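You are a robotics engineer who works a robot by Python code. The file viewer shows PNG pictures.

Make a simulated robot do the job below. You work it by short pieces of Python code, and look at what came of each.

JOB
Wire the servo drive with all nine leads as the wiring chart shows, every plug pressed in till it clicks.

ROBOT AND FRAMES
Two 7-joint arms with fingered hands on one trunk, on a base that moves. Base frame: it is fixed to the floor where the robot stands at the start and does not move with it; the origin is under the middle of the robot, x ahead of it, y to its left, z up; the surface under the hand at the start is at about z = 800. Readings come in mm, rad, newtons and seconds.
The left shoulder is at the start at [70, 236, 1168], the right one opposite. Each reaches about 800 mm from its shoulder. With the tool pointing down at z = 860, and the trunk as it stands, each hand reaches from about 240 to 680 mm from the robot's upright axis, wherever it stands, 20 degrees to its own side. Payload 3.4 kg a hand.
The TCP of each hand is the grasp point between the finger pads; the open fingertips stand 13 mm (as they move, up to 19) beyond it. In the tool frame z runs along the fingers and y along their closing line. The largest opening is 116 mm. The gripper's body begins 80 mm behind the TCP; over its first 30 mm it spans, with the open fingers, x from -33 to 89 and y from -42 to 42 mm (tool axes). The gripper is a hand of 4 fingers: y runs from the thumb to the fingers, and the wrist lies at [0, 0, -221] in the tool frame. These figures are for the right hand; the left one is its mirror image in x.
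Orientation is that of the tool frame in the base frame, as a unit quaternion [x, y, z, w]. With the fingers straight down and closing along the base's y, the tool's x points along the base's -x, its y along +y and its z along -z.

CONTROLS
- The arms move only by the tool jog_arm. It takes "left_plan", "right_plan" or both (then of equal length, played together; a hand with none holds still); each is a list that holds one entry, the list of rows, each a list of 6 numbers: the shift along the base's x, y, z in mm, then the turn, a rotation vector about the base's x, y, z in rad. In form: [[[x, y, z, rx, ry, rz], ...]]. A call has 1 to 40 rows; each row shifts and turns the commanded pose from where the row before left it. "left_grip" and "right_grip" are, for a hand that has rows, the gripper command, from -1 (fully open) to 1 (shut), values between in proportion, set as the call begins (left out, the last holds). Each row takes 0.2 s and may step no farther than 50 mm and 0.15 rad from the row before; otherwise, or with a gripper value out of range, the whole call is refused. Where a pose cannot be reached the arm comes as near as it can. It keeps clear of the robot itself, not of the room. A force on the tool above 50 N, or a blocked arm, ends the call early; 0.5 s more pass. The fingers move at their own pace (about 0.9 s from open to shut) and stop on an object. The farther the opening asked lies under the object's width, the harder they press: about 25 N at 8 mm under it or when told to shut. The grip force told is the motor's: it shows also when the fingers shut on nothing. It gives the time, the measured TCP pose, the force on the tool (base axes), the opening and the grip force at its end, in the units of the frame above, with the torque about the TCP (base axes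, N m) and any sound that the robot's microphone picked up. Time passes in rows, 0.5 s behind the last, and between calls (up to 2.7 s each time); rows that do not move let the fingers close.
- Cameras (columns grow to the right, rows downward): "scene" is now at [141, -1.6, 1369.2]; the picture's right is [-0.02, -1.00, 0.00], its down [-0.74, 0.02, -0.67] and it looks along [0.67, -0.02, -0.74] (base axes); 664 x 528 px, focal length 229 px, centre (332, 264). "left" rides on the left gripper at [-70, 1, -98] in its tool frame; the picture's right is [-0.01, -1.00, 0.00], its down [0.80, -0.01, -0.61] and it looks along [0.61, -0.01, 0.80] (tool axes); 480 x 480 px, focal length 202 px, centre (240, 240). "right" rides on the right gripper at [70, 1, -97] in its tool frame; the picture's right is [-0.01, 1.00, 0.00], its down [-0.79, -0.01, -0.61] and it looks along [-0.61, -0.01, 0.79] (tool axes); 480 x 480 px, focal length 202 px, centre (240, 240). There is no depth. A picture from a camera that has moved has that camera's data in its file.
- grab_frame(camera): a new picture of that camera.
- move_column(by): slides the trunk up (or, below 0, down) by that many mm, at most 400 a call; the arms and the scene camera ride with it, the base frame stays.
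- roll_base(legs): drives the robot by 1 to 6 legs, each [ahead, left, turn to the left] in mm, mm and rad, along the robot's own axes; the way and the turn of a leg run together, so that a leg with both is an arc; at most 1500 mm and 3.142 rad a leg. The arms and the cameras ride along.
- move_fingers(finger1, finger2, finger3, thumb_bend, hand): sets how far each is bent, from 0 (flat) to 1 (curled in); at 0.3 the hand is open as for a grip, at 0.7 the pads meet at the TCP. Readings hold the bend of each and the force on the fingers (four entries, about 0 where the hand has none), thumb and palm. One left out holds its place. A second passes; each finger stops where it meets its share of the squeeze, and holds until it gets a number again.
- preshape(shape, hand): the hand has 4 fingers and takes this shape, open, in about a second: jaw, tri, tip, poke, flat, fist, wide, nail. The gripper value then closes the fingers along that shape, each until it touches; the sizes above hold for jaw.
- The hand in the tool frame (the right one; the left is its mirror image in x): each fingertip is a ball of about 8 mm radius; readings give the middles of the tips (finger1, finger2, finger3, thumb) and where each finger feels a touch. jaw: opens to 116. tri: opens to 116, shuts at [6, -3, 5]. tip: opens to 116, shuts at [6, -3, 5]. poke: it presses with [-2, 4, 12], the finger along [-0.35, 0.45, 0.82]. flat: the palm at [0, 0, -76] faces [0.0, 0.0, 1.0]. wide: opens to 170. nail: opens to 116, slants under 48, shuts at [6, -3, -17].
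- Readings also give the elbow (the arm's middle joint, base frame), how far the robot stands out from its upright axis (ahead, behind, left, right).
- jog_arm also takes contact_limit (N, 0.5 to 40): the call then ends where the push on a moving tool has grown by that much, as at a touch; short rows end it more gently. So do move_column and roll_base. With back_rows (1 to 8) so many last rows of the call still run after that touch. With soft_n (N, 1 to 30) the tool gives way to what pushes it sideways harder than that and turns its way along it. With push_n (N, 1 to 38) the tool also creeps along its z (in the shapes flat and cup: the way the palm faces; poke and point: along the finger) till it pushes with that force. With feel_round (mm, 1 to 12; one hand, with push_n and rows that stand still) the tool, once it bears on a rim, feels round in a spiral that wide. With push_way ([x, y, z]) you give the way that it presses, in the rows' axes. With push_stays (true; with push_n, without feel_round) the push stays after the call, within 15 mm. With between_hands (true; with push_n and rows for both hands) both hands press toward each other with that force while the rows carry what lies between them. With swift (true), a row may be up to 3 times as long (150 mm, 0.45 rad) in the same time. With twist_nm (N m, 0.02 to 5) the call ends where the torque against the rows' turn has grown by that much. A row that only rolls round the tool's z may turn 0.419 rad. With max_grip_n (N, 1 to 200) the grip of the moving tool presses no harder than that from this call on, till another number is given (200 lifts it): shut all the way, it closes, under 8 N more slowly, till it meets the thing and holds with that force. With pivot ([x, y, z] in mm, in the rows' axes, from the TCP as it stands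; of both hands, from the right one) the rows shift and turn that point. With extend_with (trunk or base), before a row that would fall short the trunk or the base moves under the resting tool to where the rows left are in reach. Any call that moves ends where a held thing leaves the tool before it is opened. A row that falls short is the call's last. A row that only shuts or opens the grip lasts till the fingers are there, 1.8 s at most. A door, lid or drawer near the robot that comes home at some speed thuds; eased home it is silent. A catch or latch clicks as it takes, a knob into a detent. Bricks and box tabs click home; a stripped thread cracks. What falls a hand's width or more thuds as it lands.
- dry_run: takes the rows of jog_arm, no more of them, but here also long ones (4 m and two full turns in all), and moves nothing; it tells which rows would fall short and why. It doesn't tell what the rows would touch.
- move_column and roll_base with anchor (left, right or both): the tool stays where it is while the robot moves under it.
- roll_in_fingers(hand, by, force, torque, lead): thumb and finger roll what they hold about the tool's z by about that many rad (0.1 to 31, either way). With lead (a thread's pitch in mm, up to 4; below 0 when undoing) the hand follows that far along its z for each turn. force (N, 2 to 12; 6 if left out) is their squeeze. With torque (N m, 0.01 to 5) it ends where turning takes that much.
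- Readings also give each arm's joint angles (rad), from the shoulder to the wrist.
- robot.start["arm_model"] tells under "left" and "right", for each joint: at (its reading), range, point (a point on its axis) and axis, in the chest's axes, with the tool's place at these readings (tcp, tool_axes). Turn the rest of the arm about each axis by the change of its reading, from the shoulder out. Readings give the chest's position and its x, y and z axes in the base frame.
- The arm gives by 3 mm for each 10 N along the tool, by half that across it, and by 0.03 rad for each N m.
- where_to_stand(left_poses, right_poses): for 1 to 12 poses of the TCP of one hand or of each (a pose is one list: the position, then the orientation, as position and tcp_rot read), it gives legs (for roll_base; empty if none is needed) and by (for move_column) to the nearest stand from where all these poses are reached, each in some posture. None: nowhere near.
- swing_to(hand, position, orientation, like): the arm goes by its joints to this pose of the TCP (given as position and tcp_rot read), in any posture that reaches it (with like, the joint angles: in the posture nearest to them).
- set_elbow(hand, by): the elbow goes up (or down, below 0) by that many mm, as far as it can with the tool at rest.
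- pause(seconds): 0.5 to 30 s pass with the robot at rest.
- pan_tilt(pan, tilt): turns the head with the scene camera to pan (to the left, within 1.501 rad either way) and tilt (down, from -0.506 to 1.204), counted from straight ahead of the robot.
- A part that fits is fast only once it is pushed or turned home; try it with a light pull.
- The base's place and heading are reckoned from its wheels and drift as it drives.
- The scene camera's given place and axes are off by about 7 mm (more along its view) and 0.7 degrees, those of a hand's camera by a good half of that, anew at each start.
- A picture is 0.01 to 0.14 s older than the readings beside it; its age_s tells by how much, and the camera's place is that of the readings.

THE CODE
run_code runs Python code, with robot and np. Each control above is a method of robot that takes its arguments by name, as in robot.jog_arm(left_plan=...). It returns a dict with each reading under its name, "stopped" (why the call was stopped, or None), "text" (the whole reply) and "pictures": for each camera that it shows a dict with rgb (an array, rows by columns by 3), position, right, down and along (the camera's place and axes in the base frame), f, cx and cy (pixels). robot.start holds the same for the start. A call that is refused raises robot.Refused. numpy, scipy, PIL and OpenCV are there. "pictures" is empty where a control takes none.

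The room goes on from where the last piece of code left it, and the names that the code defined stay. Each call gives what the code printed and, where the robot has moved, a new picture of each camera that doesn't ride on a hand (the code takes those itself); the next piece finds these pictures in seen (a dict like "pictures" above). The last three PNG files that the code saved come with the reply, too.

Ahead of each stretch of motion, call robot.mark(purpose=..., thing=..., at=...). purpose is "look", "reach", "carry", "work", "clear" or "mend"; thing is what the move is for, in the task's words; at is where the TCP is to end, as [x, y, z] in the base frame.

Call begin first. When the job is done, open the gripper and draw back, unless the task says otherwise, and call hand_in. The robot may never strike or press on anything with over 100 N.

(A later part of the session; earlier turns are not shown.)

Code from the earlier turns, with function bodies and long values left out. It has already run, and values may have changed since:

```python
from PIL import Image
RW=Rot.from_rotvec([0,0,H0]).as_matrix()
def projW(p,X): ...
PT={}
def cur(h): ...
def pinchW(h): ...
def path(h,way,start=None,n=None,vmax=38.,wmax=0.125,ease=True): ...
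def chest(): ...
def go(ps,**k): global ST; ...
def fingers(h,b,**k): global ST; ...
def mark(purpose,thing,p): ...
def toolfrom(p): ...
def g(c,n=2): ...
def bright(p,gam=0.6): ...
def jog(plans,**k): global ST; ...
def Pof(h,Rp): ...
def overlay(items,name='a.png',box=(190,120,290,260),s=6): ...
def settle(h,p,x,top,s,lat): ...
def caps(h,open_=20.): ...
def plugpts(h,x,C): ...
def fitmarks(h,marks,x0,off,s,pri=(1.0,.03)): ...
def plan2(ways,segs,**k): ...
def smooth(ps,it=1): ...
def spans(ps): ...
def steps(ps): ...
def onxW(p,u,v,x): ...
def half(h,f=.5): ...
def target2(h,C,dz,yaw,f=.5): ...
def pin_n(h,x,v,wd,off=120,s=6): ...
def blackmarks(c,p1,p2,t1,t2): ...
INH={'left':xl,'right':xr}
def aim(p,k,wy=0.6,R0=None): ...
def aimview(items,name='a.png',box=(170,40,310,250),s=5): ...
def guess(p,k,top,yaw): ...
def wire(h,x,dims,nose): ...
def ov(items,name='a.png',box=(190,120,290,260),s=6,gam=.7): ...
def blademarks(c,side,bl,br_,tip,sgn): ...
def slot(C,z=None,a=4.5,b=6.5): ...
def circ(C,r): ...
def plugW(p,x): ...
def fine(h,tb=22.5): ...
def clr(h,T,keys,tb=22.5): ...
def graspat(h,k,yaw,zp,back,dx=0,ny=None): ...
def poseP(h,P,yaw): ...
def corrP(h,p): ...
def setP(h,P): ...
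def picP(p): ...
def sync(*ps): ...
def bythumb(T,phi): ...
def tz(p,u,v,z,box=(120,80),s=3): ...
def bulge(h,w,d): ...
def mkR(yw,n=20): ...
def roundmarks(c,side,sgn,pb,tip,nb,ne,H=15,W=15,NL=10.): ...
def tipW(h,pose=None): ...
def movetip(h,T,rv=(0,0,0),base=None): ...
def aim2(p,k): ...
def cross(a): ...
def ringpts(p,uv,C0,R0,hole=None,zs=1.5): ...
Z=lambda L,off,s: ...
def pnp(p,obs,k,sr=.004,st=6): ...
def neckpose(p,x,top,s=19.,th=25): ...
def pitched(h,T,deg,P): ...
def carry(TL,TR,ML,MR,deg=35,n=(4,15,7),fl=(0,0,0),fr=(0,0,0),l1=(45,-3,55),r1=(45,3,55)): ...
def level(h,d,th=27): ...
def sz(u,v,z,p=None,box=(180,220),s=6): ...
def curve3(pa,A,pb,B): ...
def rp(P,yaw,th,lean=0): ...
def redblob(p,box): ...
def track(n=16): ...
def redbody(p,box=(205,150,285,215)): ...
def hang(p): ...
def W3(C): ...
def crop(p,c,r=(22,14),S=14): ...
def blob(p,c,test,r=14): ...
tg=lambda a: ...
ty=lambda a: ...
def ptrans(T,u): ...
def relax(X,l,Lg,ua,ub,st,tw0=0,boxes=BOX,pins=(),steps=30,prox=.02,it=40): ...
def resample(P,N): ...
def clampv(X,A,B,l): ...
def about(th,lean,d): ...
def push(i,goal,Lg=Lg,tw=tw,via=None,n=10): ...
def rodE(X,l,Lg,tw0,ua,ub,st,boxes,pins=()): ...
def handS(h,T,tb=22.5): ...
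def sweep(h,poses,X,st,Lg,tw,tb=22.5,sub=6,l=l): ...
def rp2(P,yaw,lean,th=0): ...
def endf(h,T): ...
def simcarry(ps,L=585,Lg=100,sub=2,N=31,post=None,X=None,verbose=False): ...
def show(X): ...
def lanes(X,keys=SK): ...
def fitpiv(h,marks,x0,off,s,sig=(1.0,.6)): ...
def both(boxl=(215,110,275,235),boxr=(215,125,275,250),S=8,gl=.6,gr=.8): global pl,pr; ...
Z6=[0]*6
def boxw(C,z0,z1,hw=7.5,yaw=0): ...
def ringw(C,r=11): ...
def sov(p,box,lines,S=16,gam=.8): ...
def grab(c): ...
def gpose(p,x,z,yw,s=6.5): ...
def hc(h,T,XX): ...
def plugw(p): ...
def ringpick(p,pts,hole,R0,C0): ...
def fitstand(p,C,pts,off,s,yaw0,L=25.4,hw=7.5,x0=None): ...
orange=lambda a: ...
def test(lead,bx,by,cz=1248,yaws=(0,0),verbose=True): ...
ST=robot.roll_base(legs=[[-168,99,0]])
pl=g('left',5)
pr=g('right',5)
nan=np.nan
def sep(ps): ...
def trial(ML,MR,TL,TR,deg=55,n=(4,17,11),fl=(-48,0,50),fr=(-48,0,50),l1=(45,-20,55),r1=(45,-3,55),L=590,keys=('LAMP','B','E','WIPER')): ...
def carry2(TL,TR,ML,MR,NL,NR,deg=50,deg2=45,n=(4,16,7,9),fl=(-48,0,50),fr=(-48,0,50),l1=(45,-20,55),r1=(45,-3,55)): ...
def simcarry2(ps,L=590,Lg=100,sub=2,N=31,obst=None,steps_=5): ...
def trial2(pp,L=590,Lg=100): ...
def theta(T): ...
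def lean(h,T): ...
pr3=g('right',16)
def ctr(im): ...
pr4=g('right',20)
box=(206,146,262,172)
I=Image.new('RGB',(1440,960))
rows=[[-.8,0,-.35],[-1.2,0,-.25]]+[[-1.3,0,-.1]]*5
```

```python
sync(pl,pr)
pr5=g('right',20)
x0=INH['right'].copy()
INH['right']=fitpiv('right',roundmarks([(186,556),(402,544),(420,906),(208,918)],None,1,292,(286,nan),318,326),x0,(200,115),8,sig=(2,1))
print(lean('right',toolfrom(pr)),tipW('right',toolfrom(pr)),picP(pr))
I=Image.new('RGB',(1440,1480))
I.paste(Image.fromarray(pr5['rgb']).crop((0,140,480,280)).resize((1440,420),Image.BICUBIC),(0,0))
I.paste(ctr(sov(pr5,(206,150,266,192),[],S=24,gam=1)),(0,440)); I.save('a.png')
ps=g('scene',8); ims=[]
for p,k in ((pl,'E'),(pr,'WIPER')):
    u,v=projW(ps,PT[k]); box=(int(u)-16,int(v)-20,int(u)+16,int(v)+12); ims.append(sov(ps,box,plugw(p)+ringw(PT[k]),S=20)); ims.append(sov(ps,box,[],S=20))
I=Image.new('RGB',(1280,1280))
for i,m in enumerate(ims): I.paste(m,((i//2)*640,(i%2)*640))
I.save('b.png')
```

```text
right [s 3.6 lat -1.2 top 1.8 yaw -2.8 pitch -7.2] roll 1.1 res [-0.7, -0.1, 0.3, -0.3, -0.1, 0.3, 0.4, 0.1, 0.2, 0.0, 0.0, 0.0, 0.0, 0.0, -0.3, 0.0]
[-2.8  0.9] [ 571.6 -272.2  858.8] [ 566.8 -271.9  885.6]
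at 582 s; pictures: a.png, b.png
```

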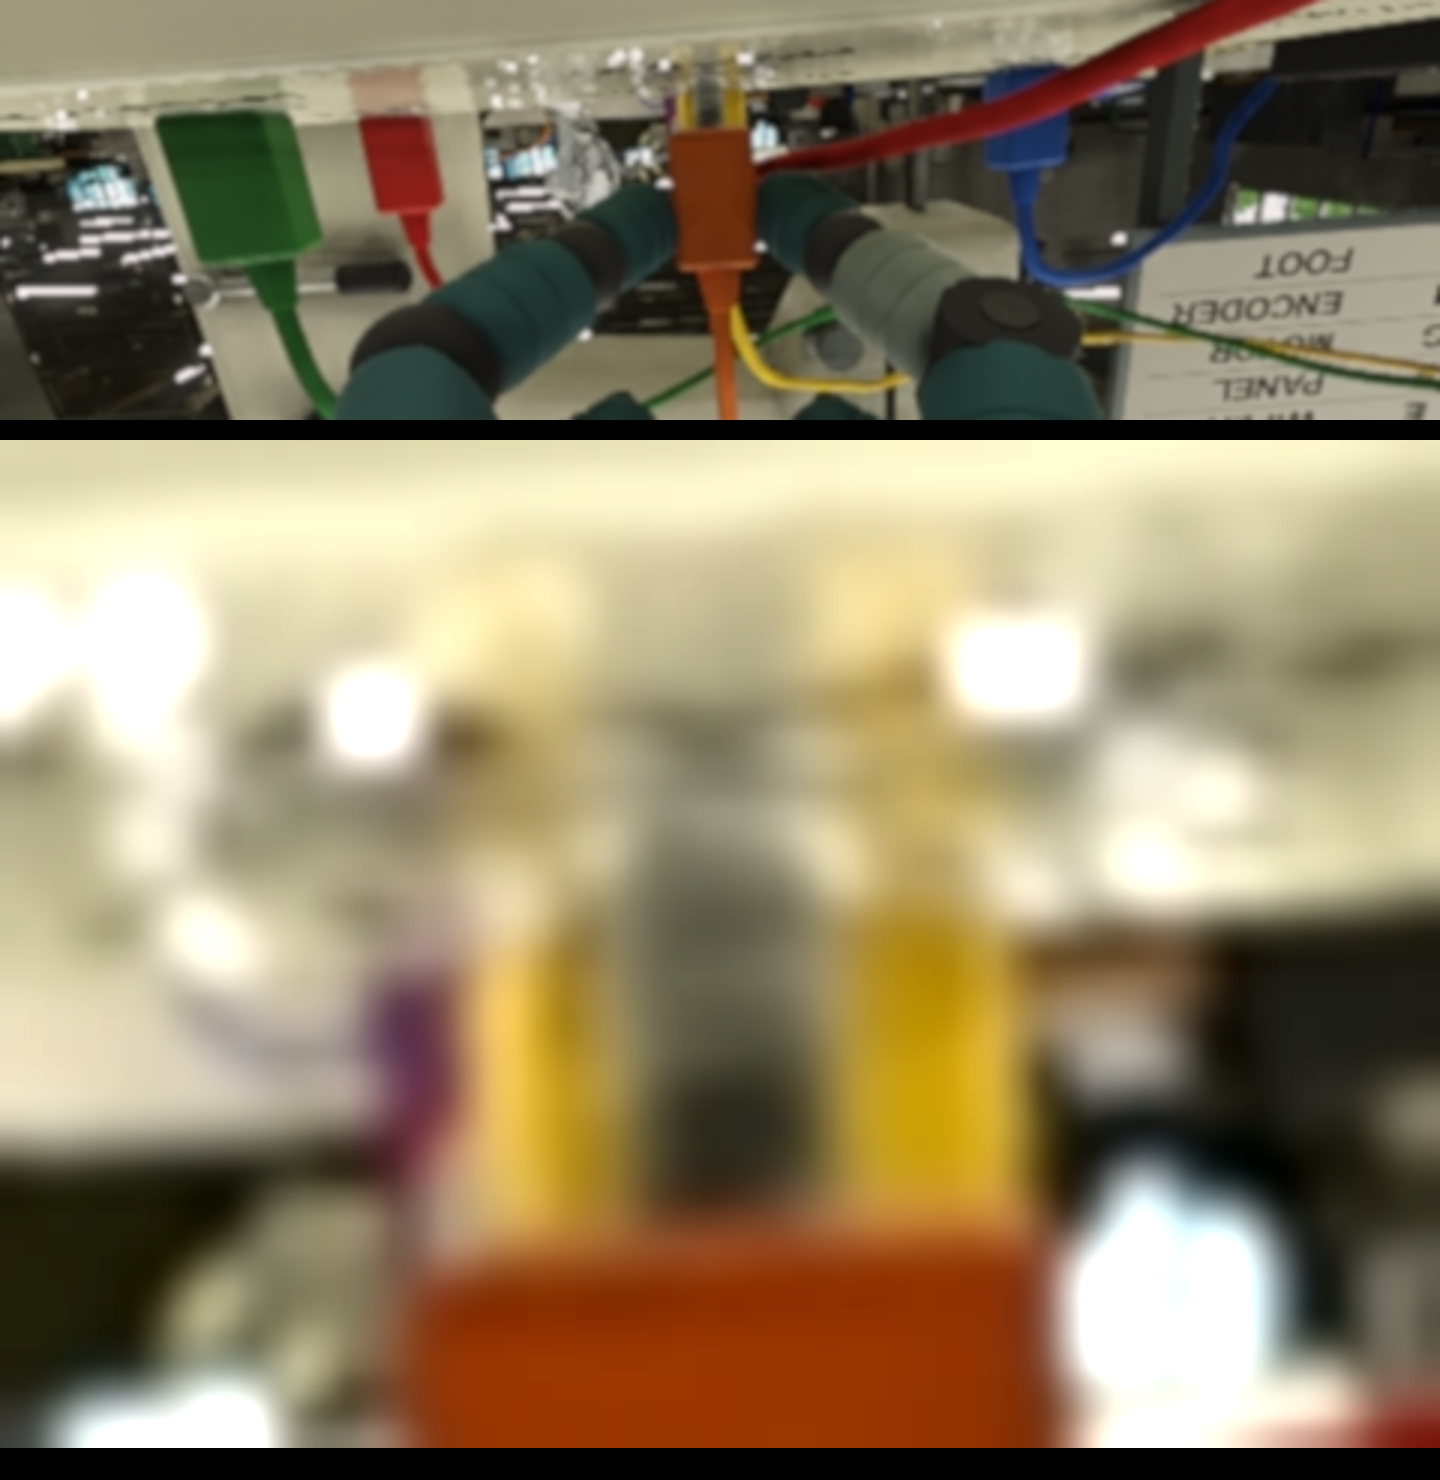

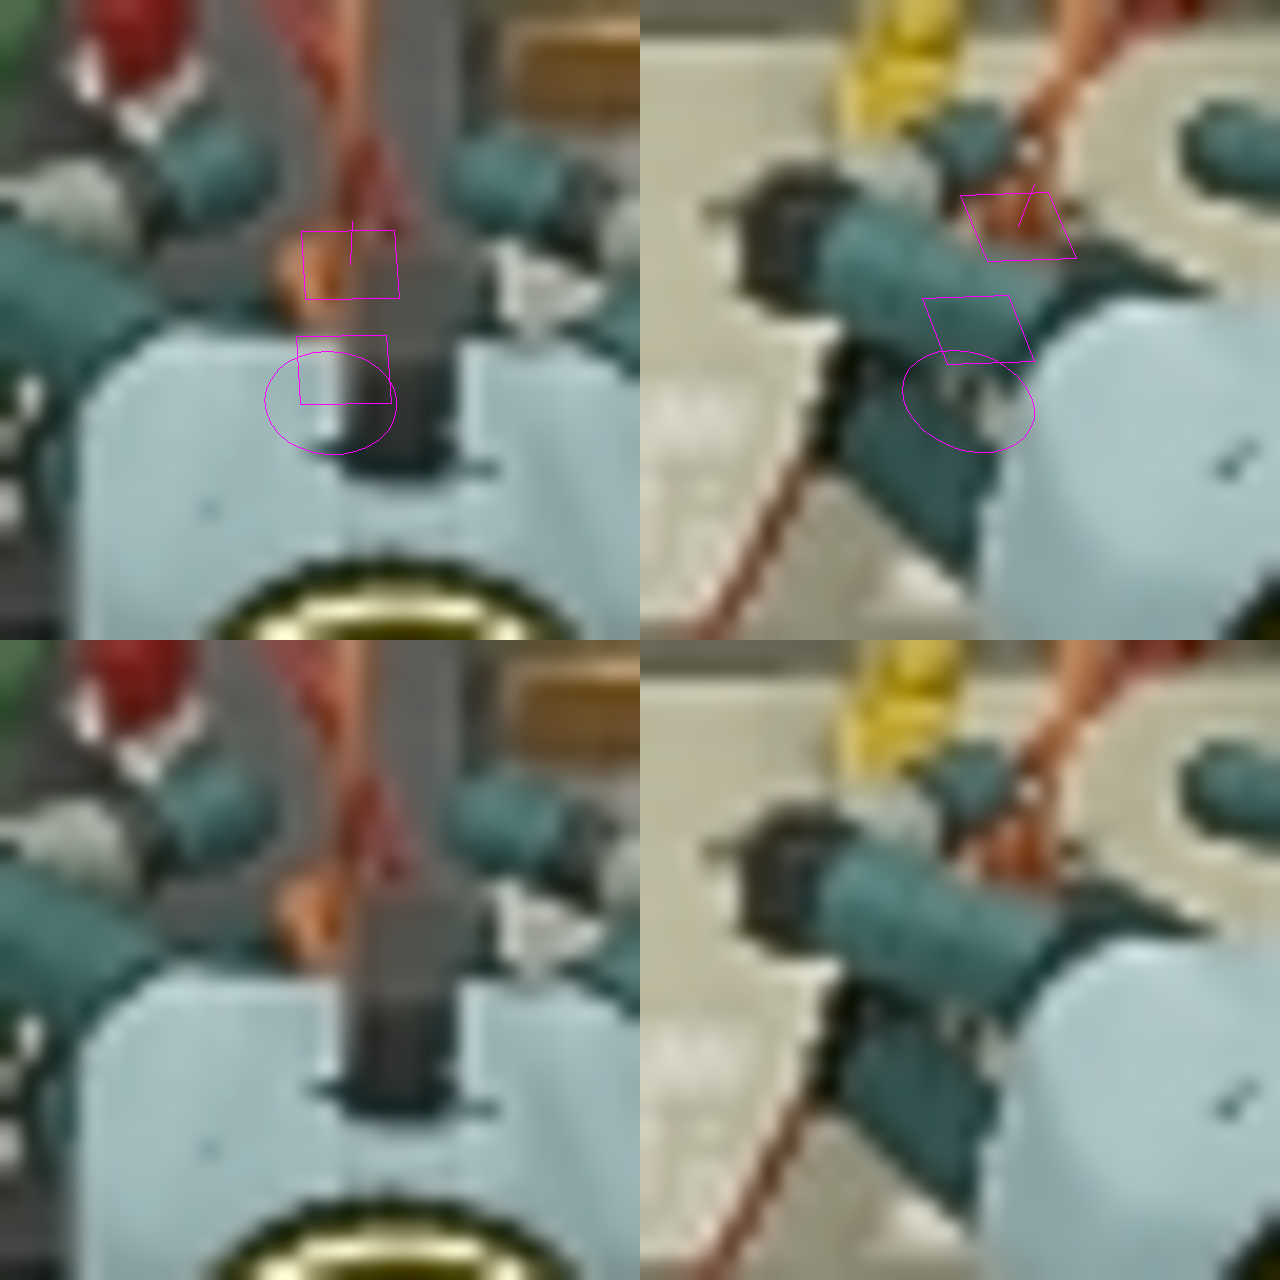

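```python
I=Image.new('RGB',(1440,640))
for i,b in enumerate(((68,212,116,262),(116,190,164,240),(318,180,366,230))):
    I.paste(Image.fromarray(bright(pr5,.7)['rgb']).crop(b).resize((480,500),Image.BICUBIC),(480*i,0))
I.save('a.png')
```

```text
at 582 s; pictures: a.png
```

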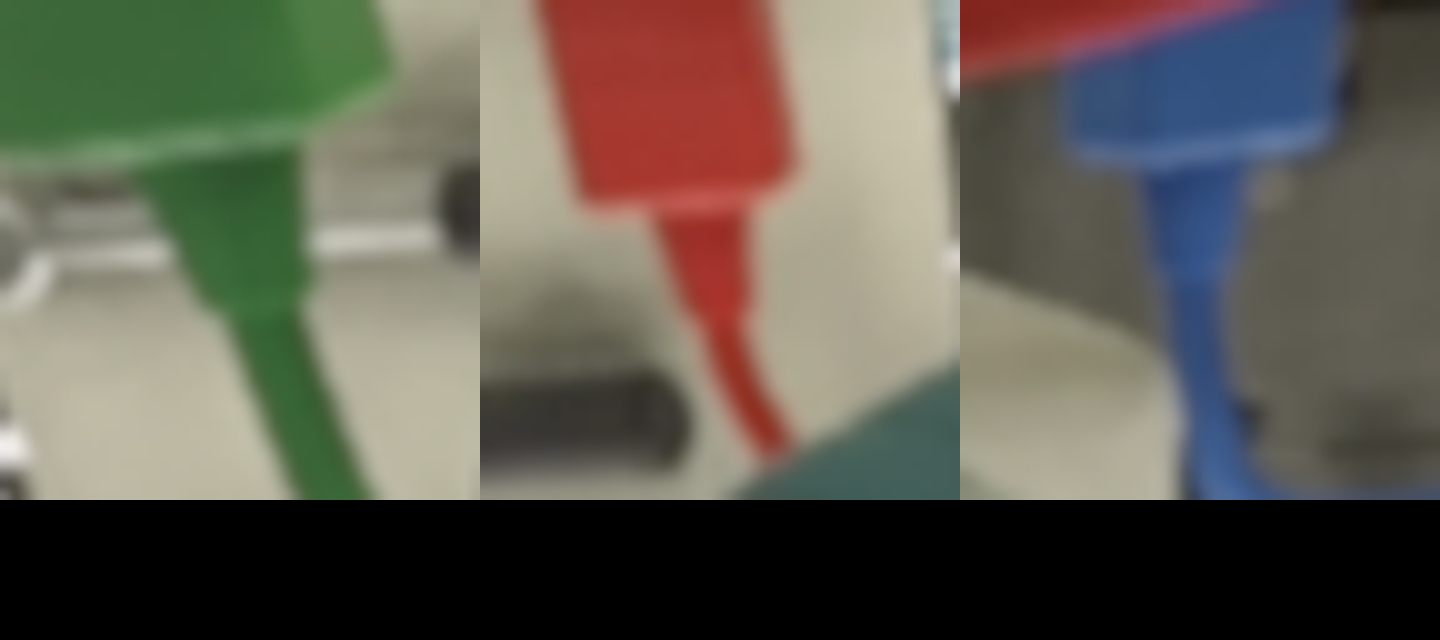

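```python
for k in ('SENSOR','FOOT','PANEL'): PT['n'+k]=PT[k]+[0,0,34.5]
PT['mBACK']=PT['BACKTACK']+[0,0,6]
obs={'nSENSOR':(68+25.7,212+30.3),'nFOOT':(116+24.3,190+31.5),'nPANEL':(318+23.5,180+27.5),'mBACK':(237.3,175.4)}
print({k:projW(pr5,PT[k]).round(1) for k in obs})
Cw=pnp(pr5,obs,'WIPER')
```

```text
{'nSENSOR': array([ 92.3, 239.8]), 'nFOOT': array([140. , 219.8]), 'nPANEL': array([339.6, 204. ]), 'mBACK': array([237.4, 176.9])}
right shift [-1.2  0.7  1.5] [0.1 0.1 0. ] sd [0.4 0.8 0.6] res [-1.5 -0.5  0.4 -0.9 -0.7 -3.4  2.2  4.9] -> WIPER [ 563.3 -270.6  860.2] offset [-8.4  1.6  1.5]
at 582 s; pictures: none, as the robot has not moved
```

```python
jog({'right':[[0,0,2.2],[-2.5,0,1.1],[-3,0,0],[-1.6,0,-.2]]})
both(boxl=(200,95,280,225),boxr=(200,115,280,245),S=8,gl=.7,gr=.8)
```

```text
right pinch [ 560.8 -271.1  888.1] F [ 0.6 -0.4  0.1] mean [0. 0. 0.] M [0.02, -0.03, -0.06] fing 5.3 5.3
left pinch [561.8 -53.9 893.8] tip [564.  -54.4 864.3]
right pinch [ 559.9 -271.5  888.5] tip [ 564.8 -271.9  861.7]
at 583 s; pictures: scene, a.png
```

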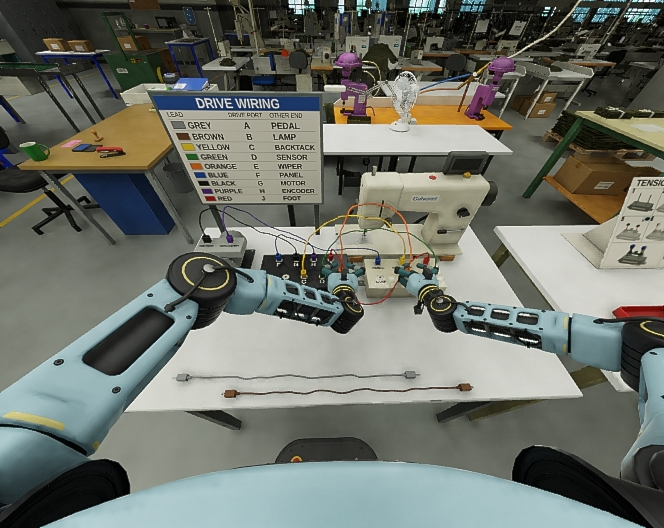

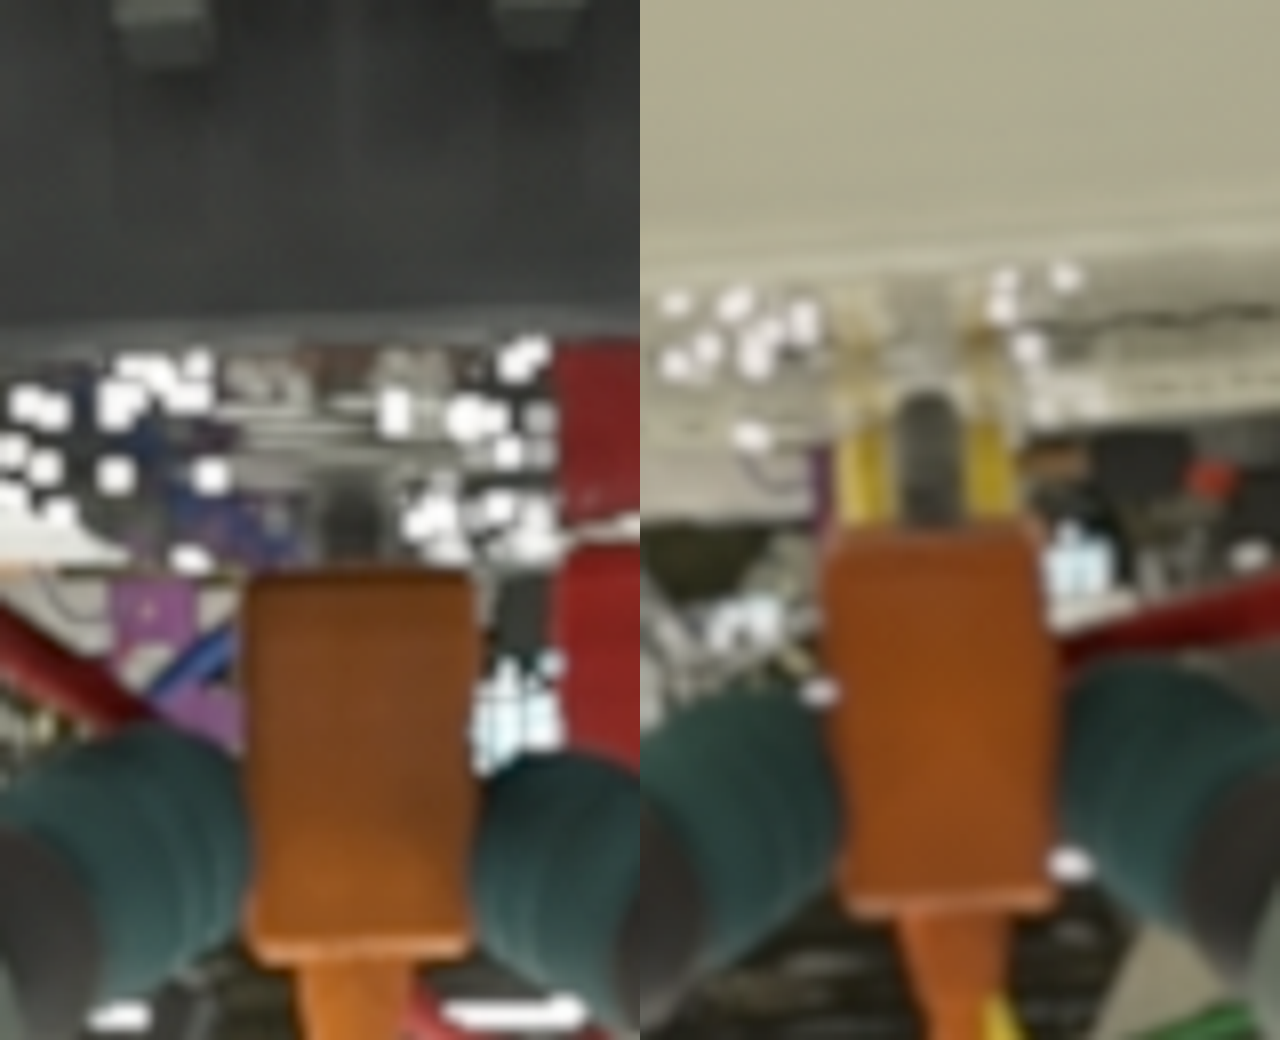

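```python
print(RW.T@np.array(ST['left_wrist_force']),ST['left_finger forces'],ST['left_bend'],ST['left_fingertips'],chest())
print(ST['right_finger forces'],ST['right_bend'],ST['right_fingertips'])
sync(pl,pr); x1=INH['right'].copy()
mk=[((12.7,-7.5,0),(184,574)),((12.7,7.5,0),(412,558)),((-12.7,7.5,0),(418,902)),((-12.7,-7.5,0),(203,914)),((12.7,-7.5,-15),(196,528)),((12.7,7.5,-15),(396,514)),((12.7,0,-7.5),(292,nan)),((22.7,0,-7.5),(287,388)),((-14.5,0,-7.5),(312,nan)),((-22,0,-7.5),(316,nan))]
INH['right']=fitpiv('right',mk,x1,(200,115),8,sig=(.5,.4))
print(lean('right',toolfrom(pr)),tipW('right',toolfrom(pr)),picP(pr))
xl=fitpiv('left',roundmarks([(243,574),(474,566),(470,952),(250,962)],None,1,355,(353,nan),357,358),INH['left'],(200,95),8); 
ov([(pl,xl,(25.4,15,15),10),(pr,INH['right'],(25.4,15,15),10)],box=(200,130,280,245),s=8,gam=.8)
im=Image.new('RGB',(1440,720)); im.paste(Image.fromarray(bright(pl,.7)['rgb']).resize((720,720),Image.LANCZOS),(0,0)); im.paste(Image.fromarray(pr['rgb']).resize((720,720),Image.LANCZOS),(720,0)); im.save('c.png')
```

```text
[ 0.4 -1.   2.5] [6.9, 0.0, 0.1, 0.1, 6.2, 0.0] [0.66, 0.66, 0.66, 0.67] [[-18.9, 12.8, 5.0], [18.3, 21.2, -17.3], [19.2, -21.0, -17.2], [-17.1, -14.3, 5.4]] [ -32.3   -3.5 1246.5]
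[5.3, 0.0, 0.0, 0.0, 5.3, 0.0] [0.66, 0.66, 0.66, 0.67] [[18.8, 13.2, 6.4], [-19.7, 21.7, -18.0], [-19.4, -21.0, -16.7], [18.9, -15.3, 5.4]]
right [s 2.9 lat -1.2 top 1.9 yaw -1.9 pitch -15.2] roll -0.6 res [-0.3, -0.8, -0.3, -0.1, -0.3, 1.0, 0.9, 0.7, -0.4, -0.6, -0.1, -0.1, 0.4, 0.0, 0.1, -0.1, 0.0, 0.0, 0.0, 0.0]
[-10.8   1.5] [ 561.4 -271.8  861.7] [ 559.9 -271.5  888.5]
left [s 4.3 lat 0.1 top 4.6 yaw -0.9 pitch -11.7] roll -1.0 res [-0.4, -0.3, 0.3, 0.1, -0.2, 0.3, 0.4, -0.3, -0.2, 0.0, -0.1, 0.0, 0.0, 0.0, -0.0, 0.0]
at 583 s; pictures: a.png, c.png
```

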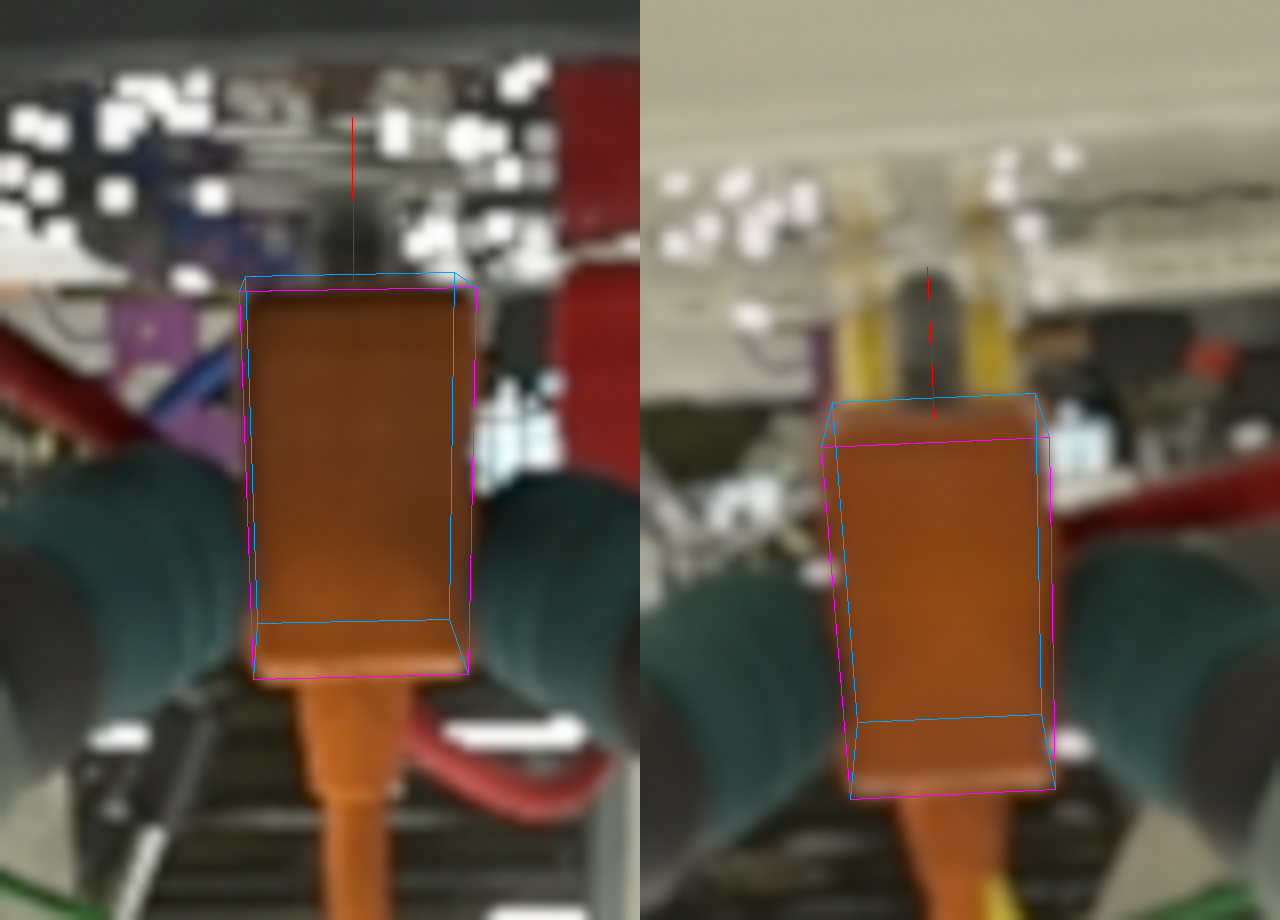

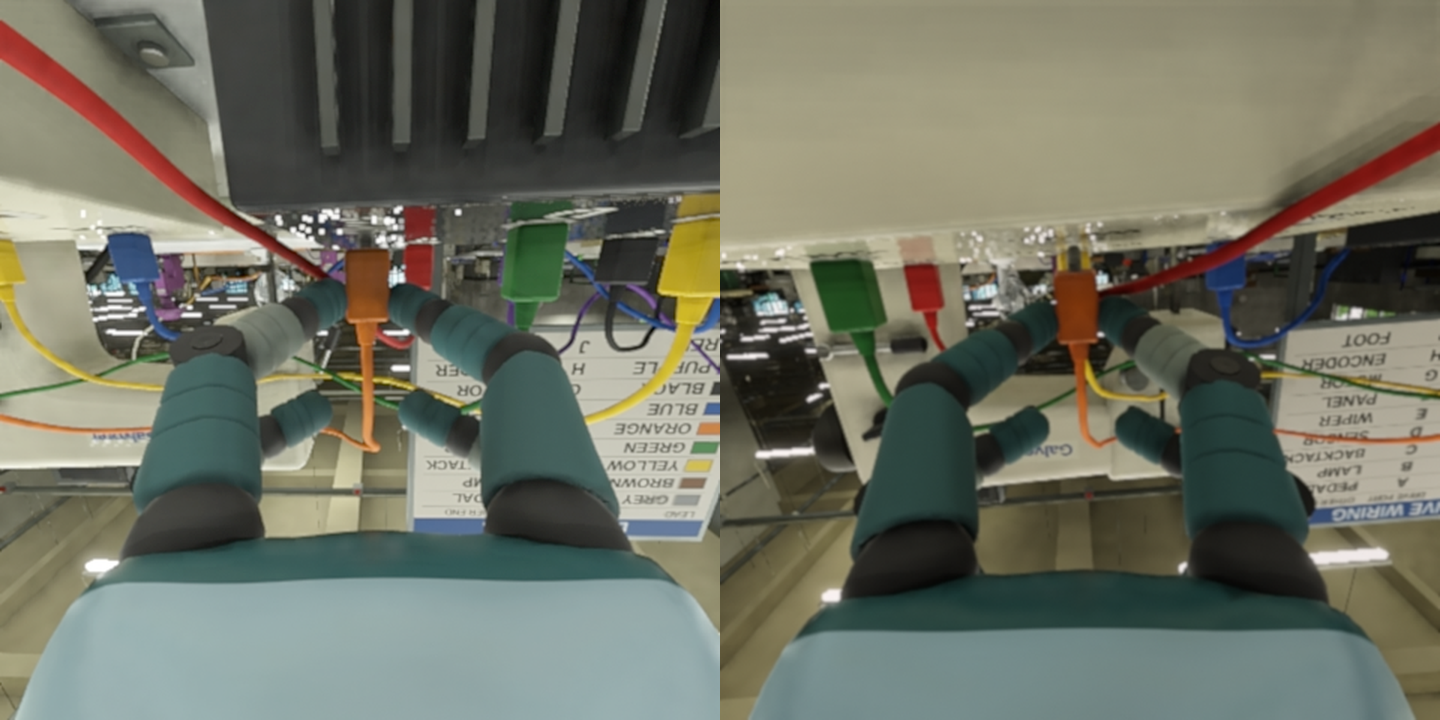

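```python
jog({'right':[[1.6,0,0],[1.1,0,-.6]]+[[0,0,-.6]]*7+[Z6]*2},contact_limit=2.4); print(ST['stopped'])
both(boxl=(200,95,280,225),boxr=(200,115,280,245),S=8,gl=.7,gr=.8)
```

```text
right pinch [ 563.8 -268.6  883.2] F [0.5 1.2 1.8] mean [0.1 0.1 1.7] M [0.01, -0.04, 0.03] fing 4.4 4.3
None
left pinch [561.  -50.7 893.7] tip [563.3 -51.1 864.2]
right pinch [ 563.2 -270.1  883.6] tip [ 564.6 -270.5  856.8]
at 586 s; pictures: scene, a.png
```

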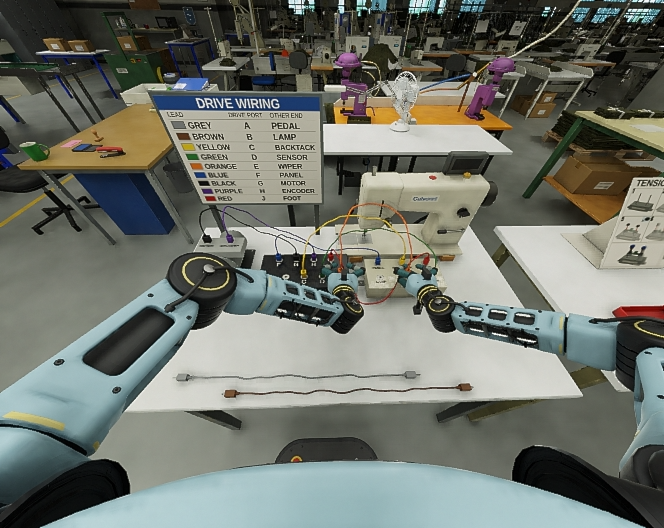

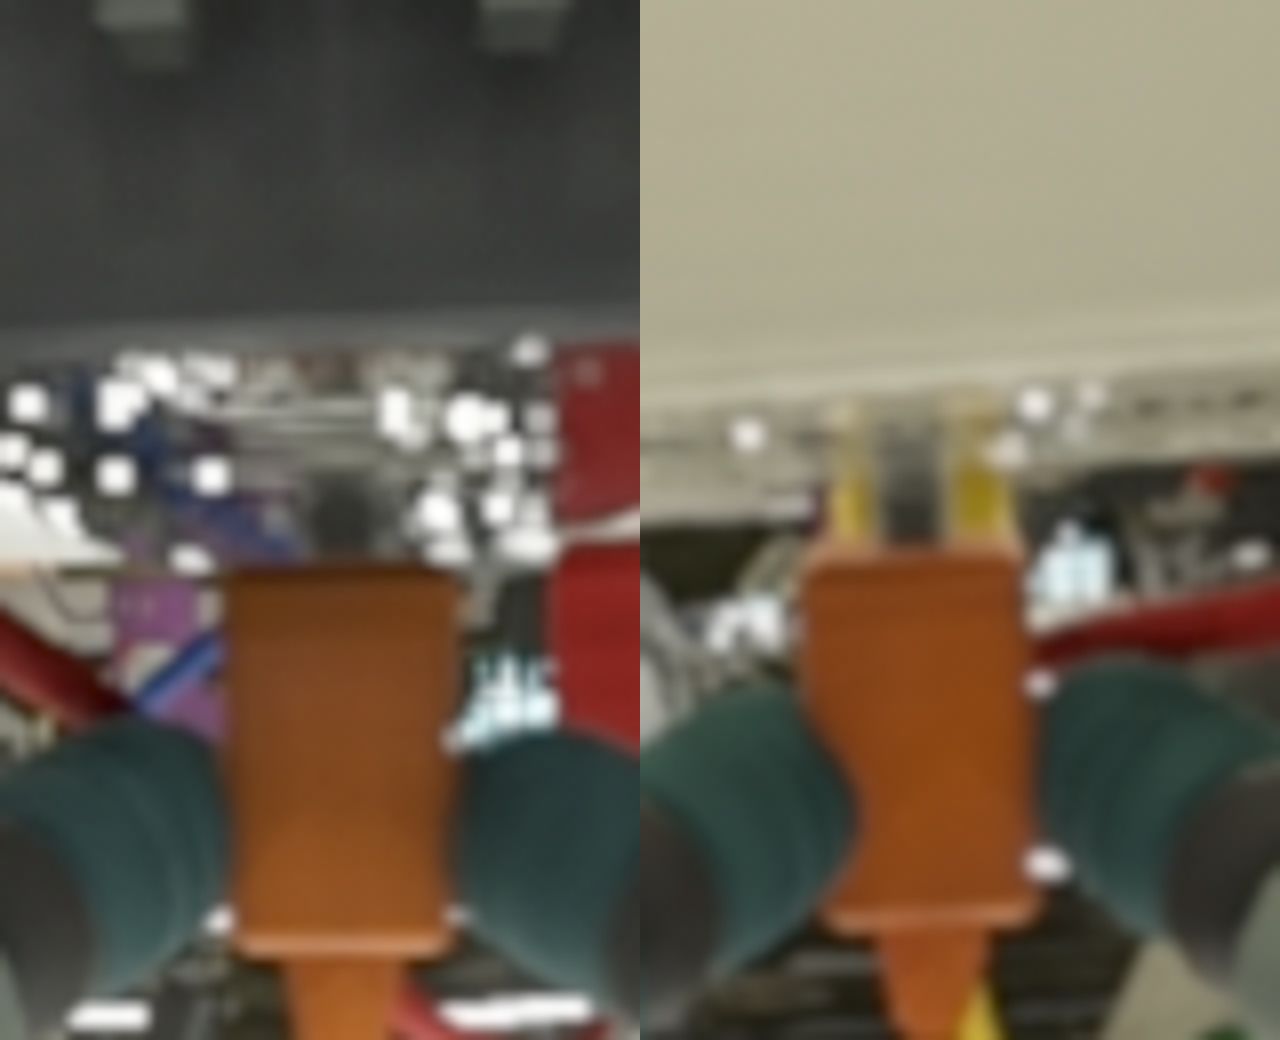

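```python
print(ST['right_finger forces'],ST['right_bend'],ST['right_fingertips'])
sync(pl,pr); x2=INH['right'].copy()
mk=[((12.7,-7.5,0),(161,572)),((12.7,7.5,0),(390,556)),((-12.7,7.5,0),(400,918)),((-12.7,-7.5,0),(185,930)),((12.7,-7.5,-15),(178,545)),((12.7,7.5,-15),(380,532)),((12.7,0,-7.5),(276,nan)),((17,0,-7.5),(273,nan)),((-14.5,0,-7.5),(294,nan)),((-22,0,-7.5),(304,nan))]
INH['right']=fitpiv('right',mk,x2,(200,115),8,sig=(1,1))
print(lean('right',toolfrom(pr)),tipW('right',toolfrom(pr)),picP(pr))
pr6=g('right',16)
I=Image.new('RGB',(1400,1200)); I.paste(ctr(sov(pr6,(206,158,262,246),[],S=12,gam=1)),(0,0)); I.paste(sov(pr6,(206,158,262,246),plugw(pr6),S=12,gam=.8),(700,0)); I.save('a.png')
```

```text
[4.4, 0.0, 0.1, 0.0, 4.3, 0.0] [0.67, 0.66, 0.66, 0.67] [[18.6, 10.8, 7.3], [-19.7, 21.7, -18.0], [-19.4, -21.0, -16.7], [18.0, -13.1, 5.9]]
right [s 2.7 lat -2.6 top 2.1 yaw -2.1 pitch -9.9] roll 0.1 res [0.0, -0.4, -0.4, 0.2, -0.2, 0.2, 0.7, -0.1, 0.1, -0.2, -0.2, 0.2, 0.0, 0.0, -0.0, 0.0, 0.3, 0.0, -0.3, 0.0]
[-5.6  1.3] [ 566.6 -271.9  857.4] [ 563.2 -270.1  883.6]
at 588 s; pictures: a.png
```

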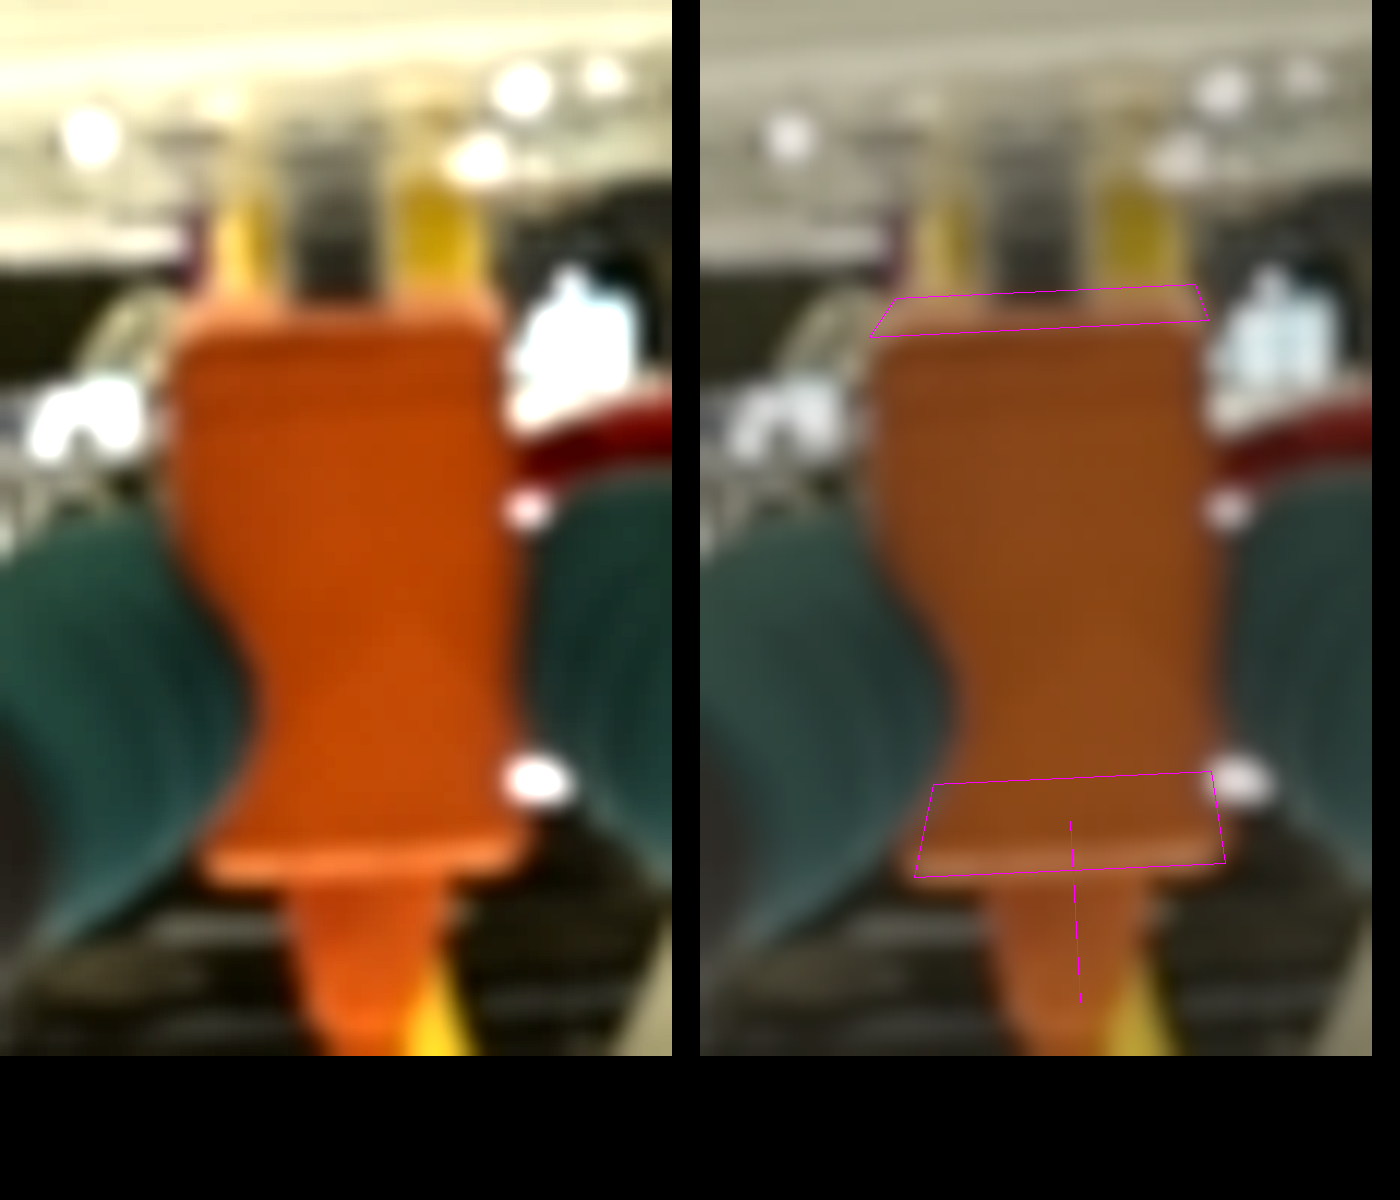

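```python
mark('work','orange plug into WIPER',pinchW('right')+[-1.2,0,-2])
jog({'right':[[-.4,0,-.7]]*3+[Z6]*2},contact_limit=3); print(ST['stopped'],ST['right_fingertips'])
both(boxl=(200,95,280,225),boxr=(200,115,280,245),S=8,gl=.7,gr=.8)
```

```text
right pinch [ 562.8 -269.7  882.6] F [-0.8  0.8  4. ] mean [0.4 0.2 4. ] M [-0.0, -0.04, -0.03] fing 4.8 4.0
None [[18.6, 10.8, 7.3], [-19.7, 21.7, -18.0], [-19.4, -21.0, -16.7], [17.2, -13.1, 5.7]]
left pinch [561.  -50.3 893.7] tip [563.3 -50.7 864.2]
right pinch [ 561.3 -271.2  882.4] tip [ 564.7 -272.9  856.1]
at 589 s; pictures: scene, a.png
```

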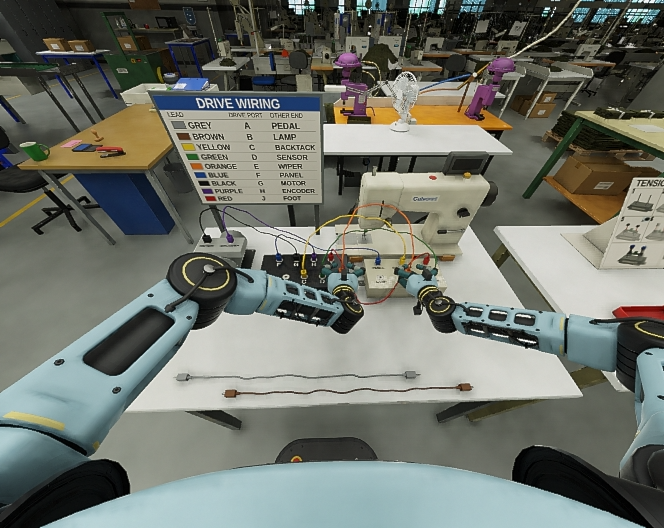

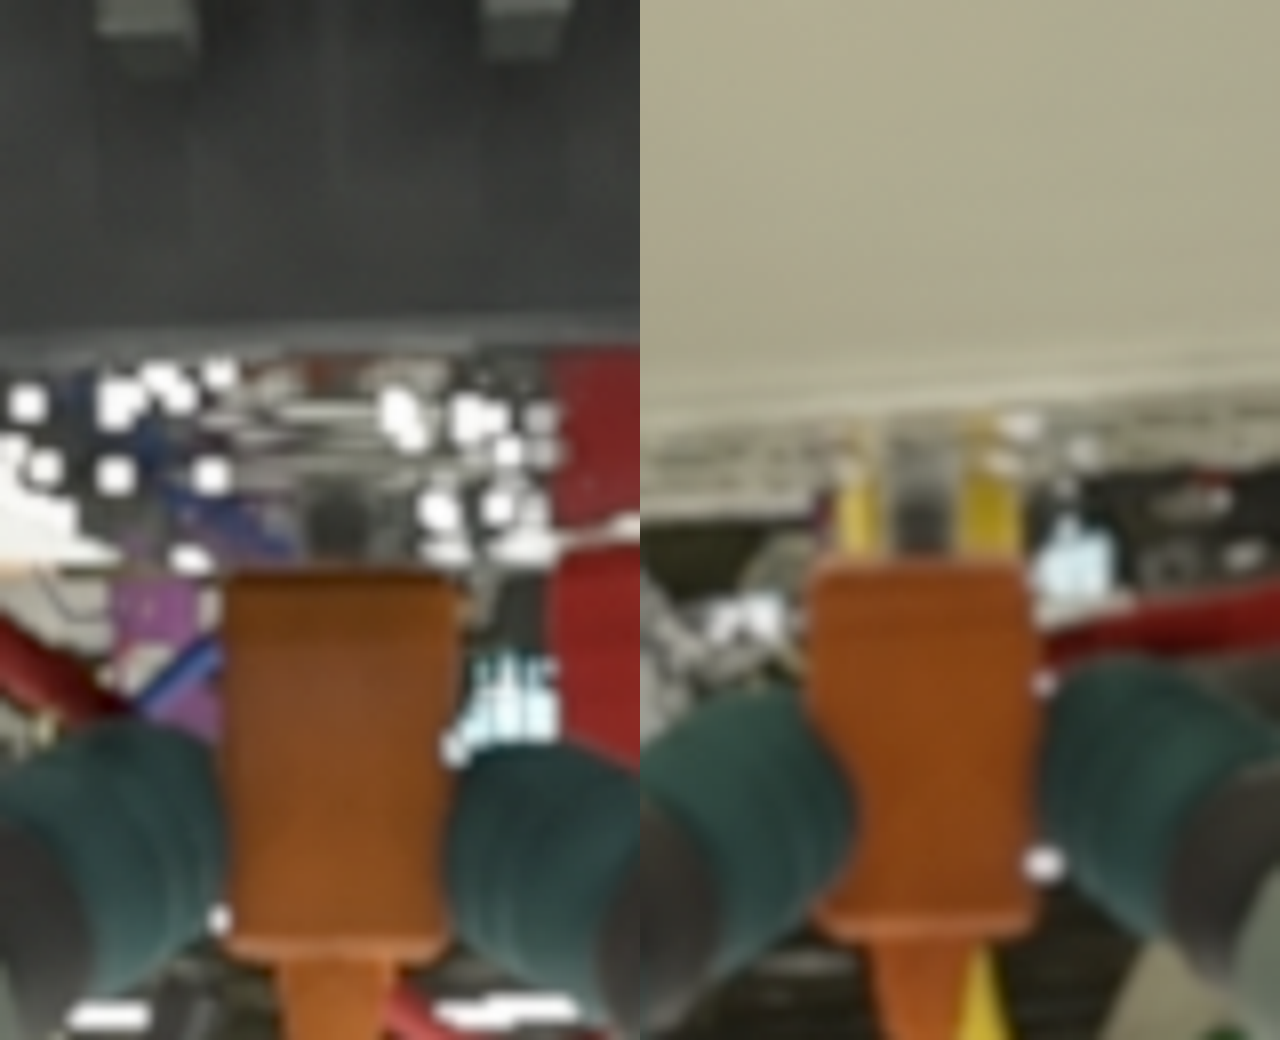

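```python
jog({'right':[[0,0,-.45]]*3+[Z6]*4},contact_limit=3); print(ST['stopped'],ST['right_fingertips'])
both(boxl=(200,95,280,225),boxr=(200,115,280,245),S=8,gl=.7,gr=.8)
```

```text
right pinch [ 560.8 -270.7  878.8] F [ 0.4 -0.3  1.9] mean [ 0.3 -0.5  3. ] M [0.0, 0.0, 0.01] fing 3.9 4.1
None [[19.6, 10.1, 6.8], [-19.7, 21.7, -18.0], [-19.4, -21.0, -16.7], [17.2, -12.5, 4.7]]
left pinch [561.1 -50.5 893.7] tip [563.4 -50.8 864.2]
right pinch [ 560.2 -271.4  879.6] tip [ 563.7 -273.1  853.3]
at 590 s; pictures: scene, a.png
```

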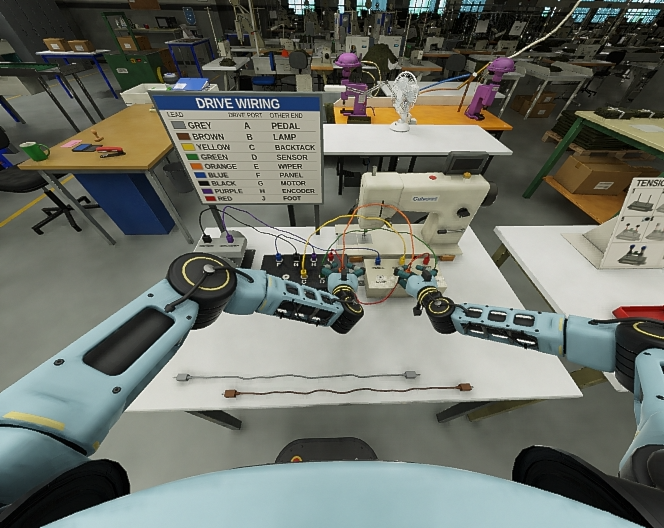

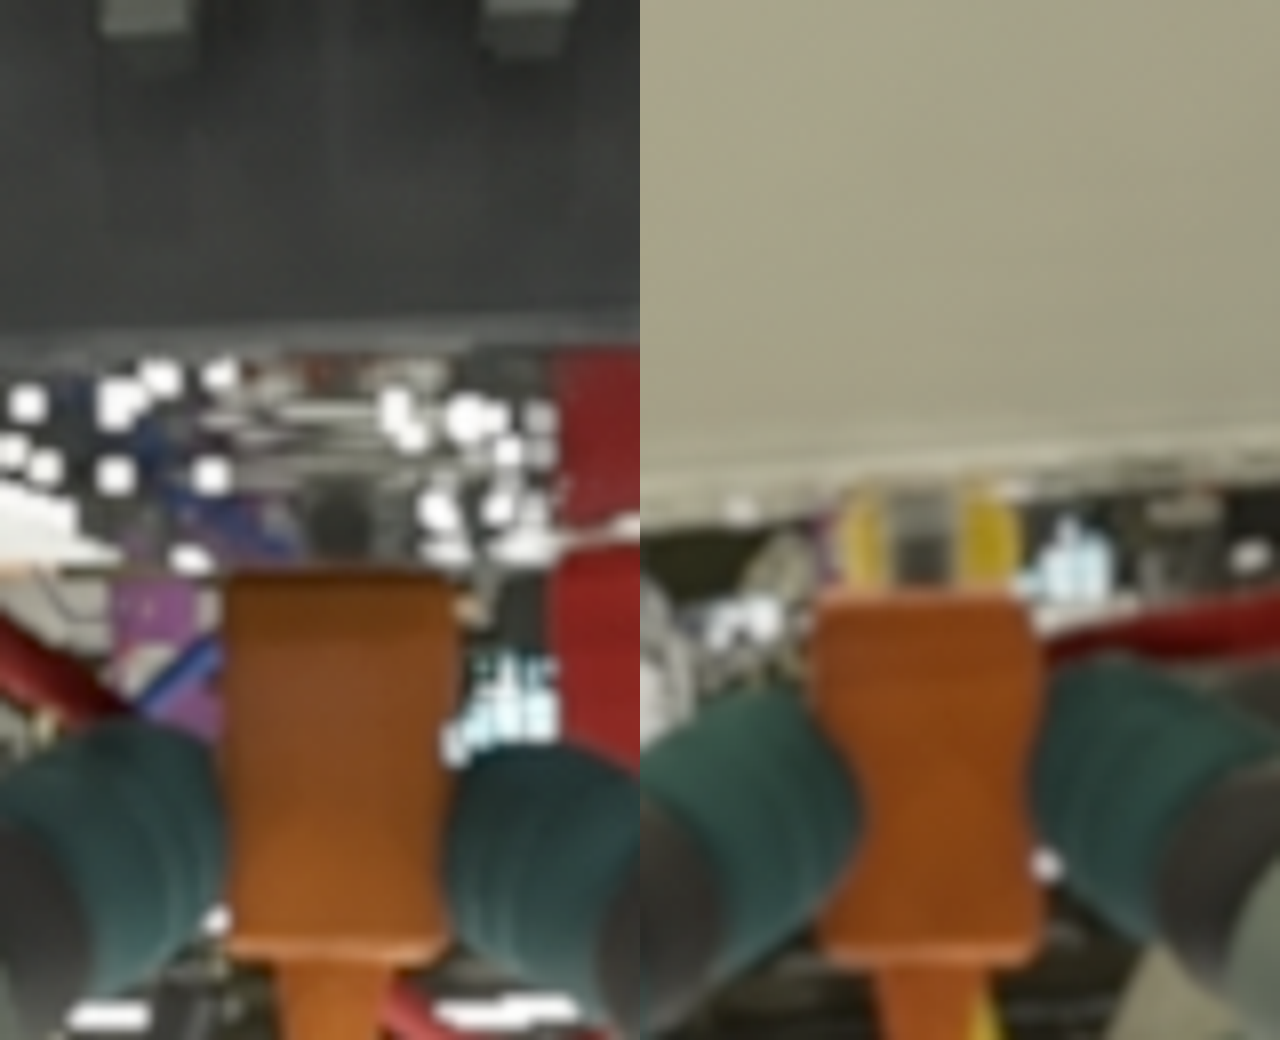

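```python
sync(pl,pr)
mark('reach','shoulder of the orange plug at WIPER',pinchW('right')+[6,-1.6,22])
fingers('right',0.61)
TR=level('right',[5.8,-1.6,901.5-pinchW('right')[2]],25)
R0_,p0_=cur('right'); mid=path('right',[TR],n=4)
go({'right':mid})
pr=g('right',1); pr=g('right',4); print(picP(pr))
I=Image.new('RGB',(1400,900)); I.paste(sov(pr,(195,100,285,235),[],S=6,gam=.9),(0,0)); I.paste(Image.fromarray(pr['rgb']).resize((840,840),Image.LANCZOS),(560,0)); I.save('a.png')
```

```text
right bend [0.62, 0.66, 0.66, 0.6] forces [0.0, 0.0, 0.0, 0.1, 0.0, 0.0] tips [18.4, 19.8, 5.0] [18.4, -23.0, 4.6] open 27.2 grip 0.0
right pinch [ 568.2 -271.2  902.9] err [1.1 1.2 1.4] [ 0.4 -0.1  0.1] F [-0.3  0.2  0.1] q [1.19, 1.04, -1.85, 1.78, -0.3, -0.72, 0.34]
[ 567.2 -273.1  902.6]
at 593 s; pictures: scene, a.png
```

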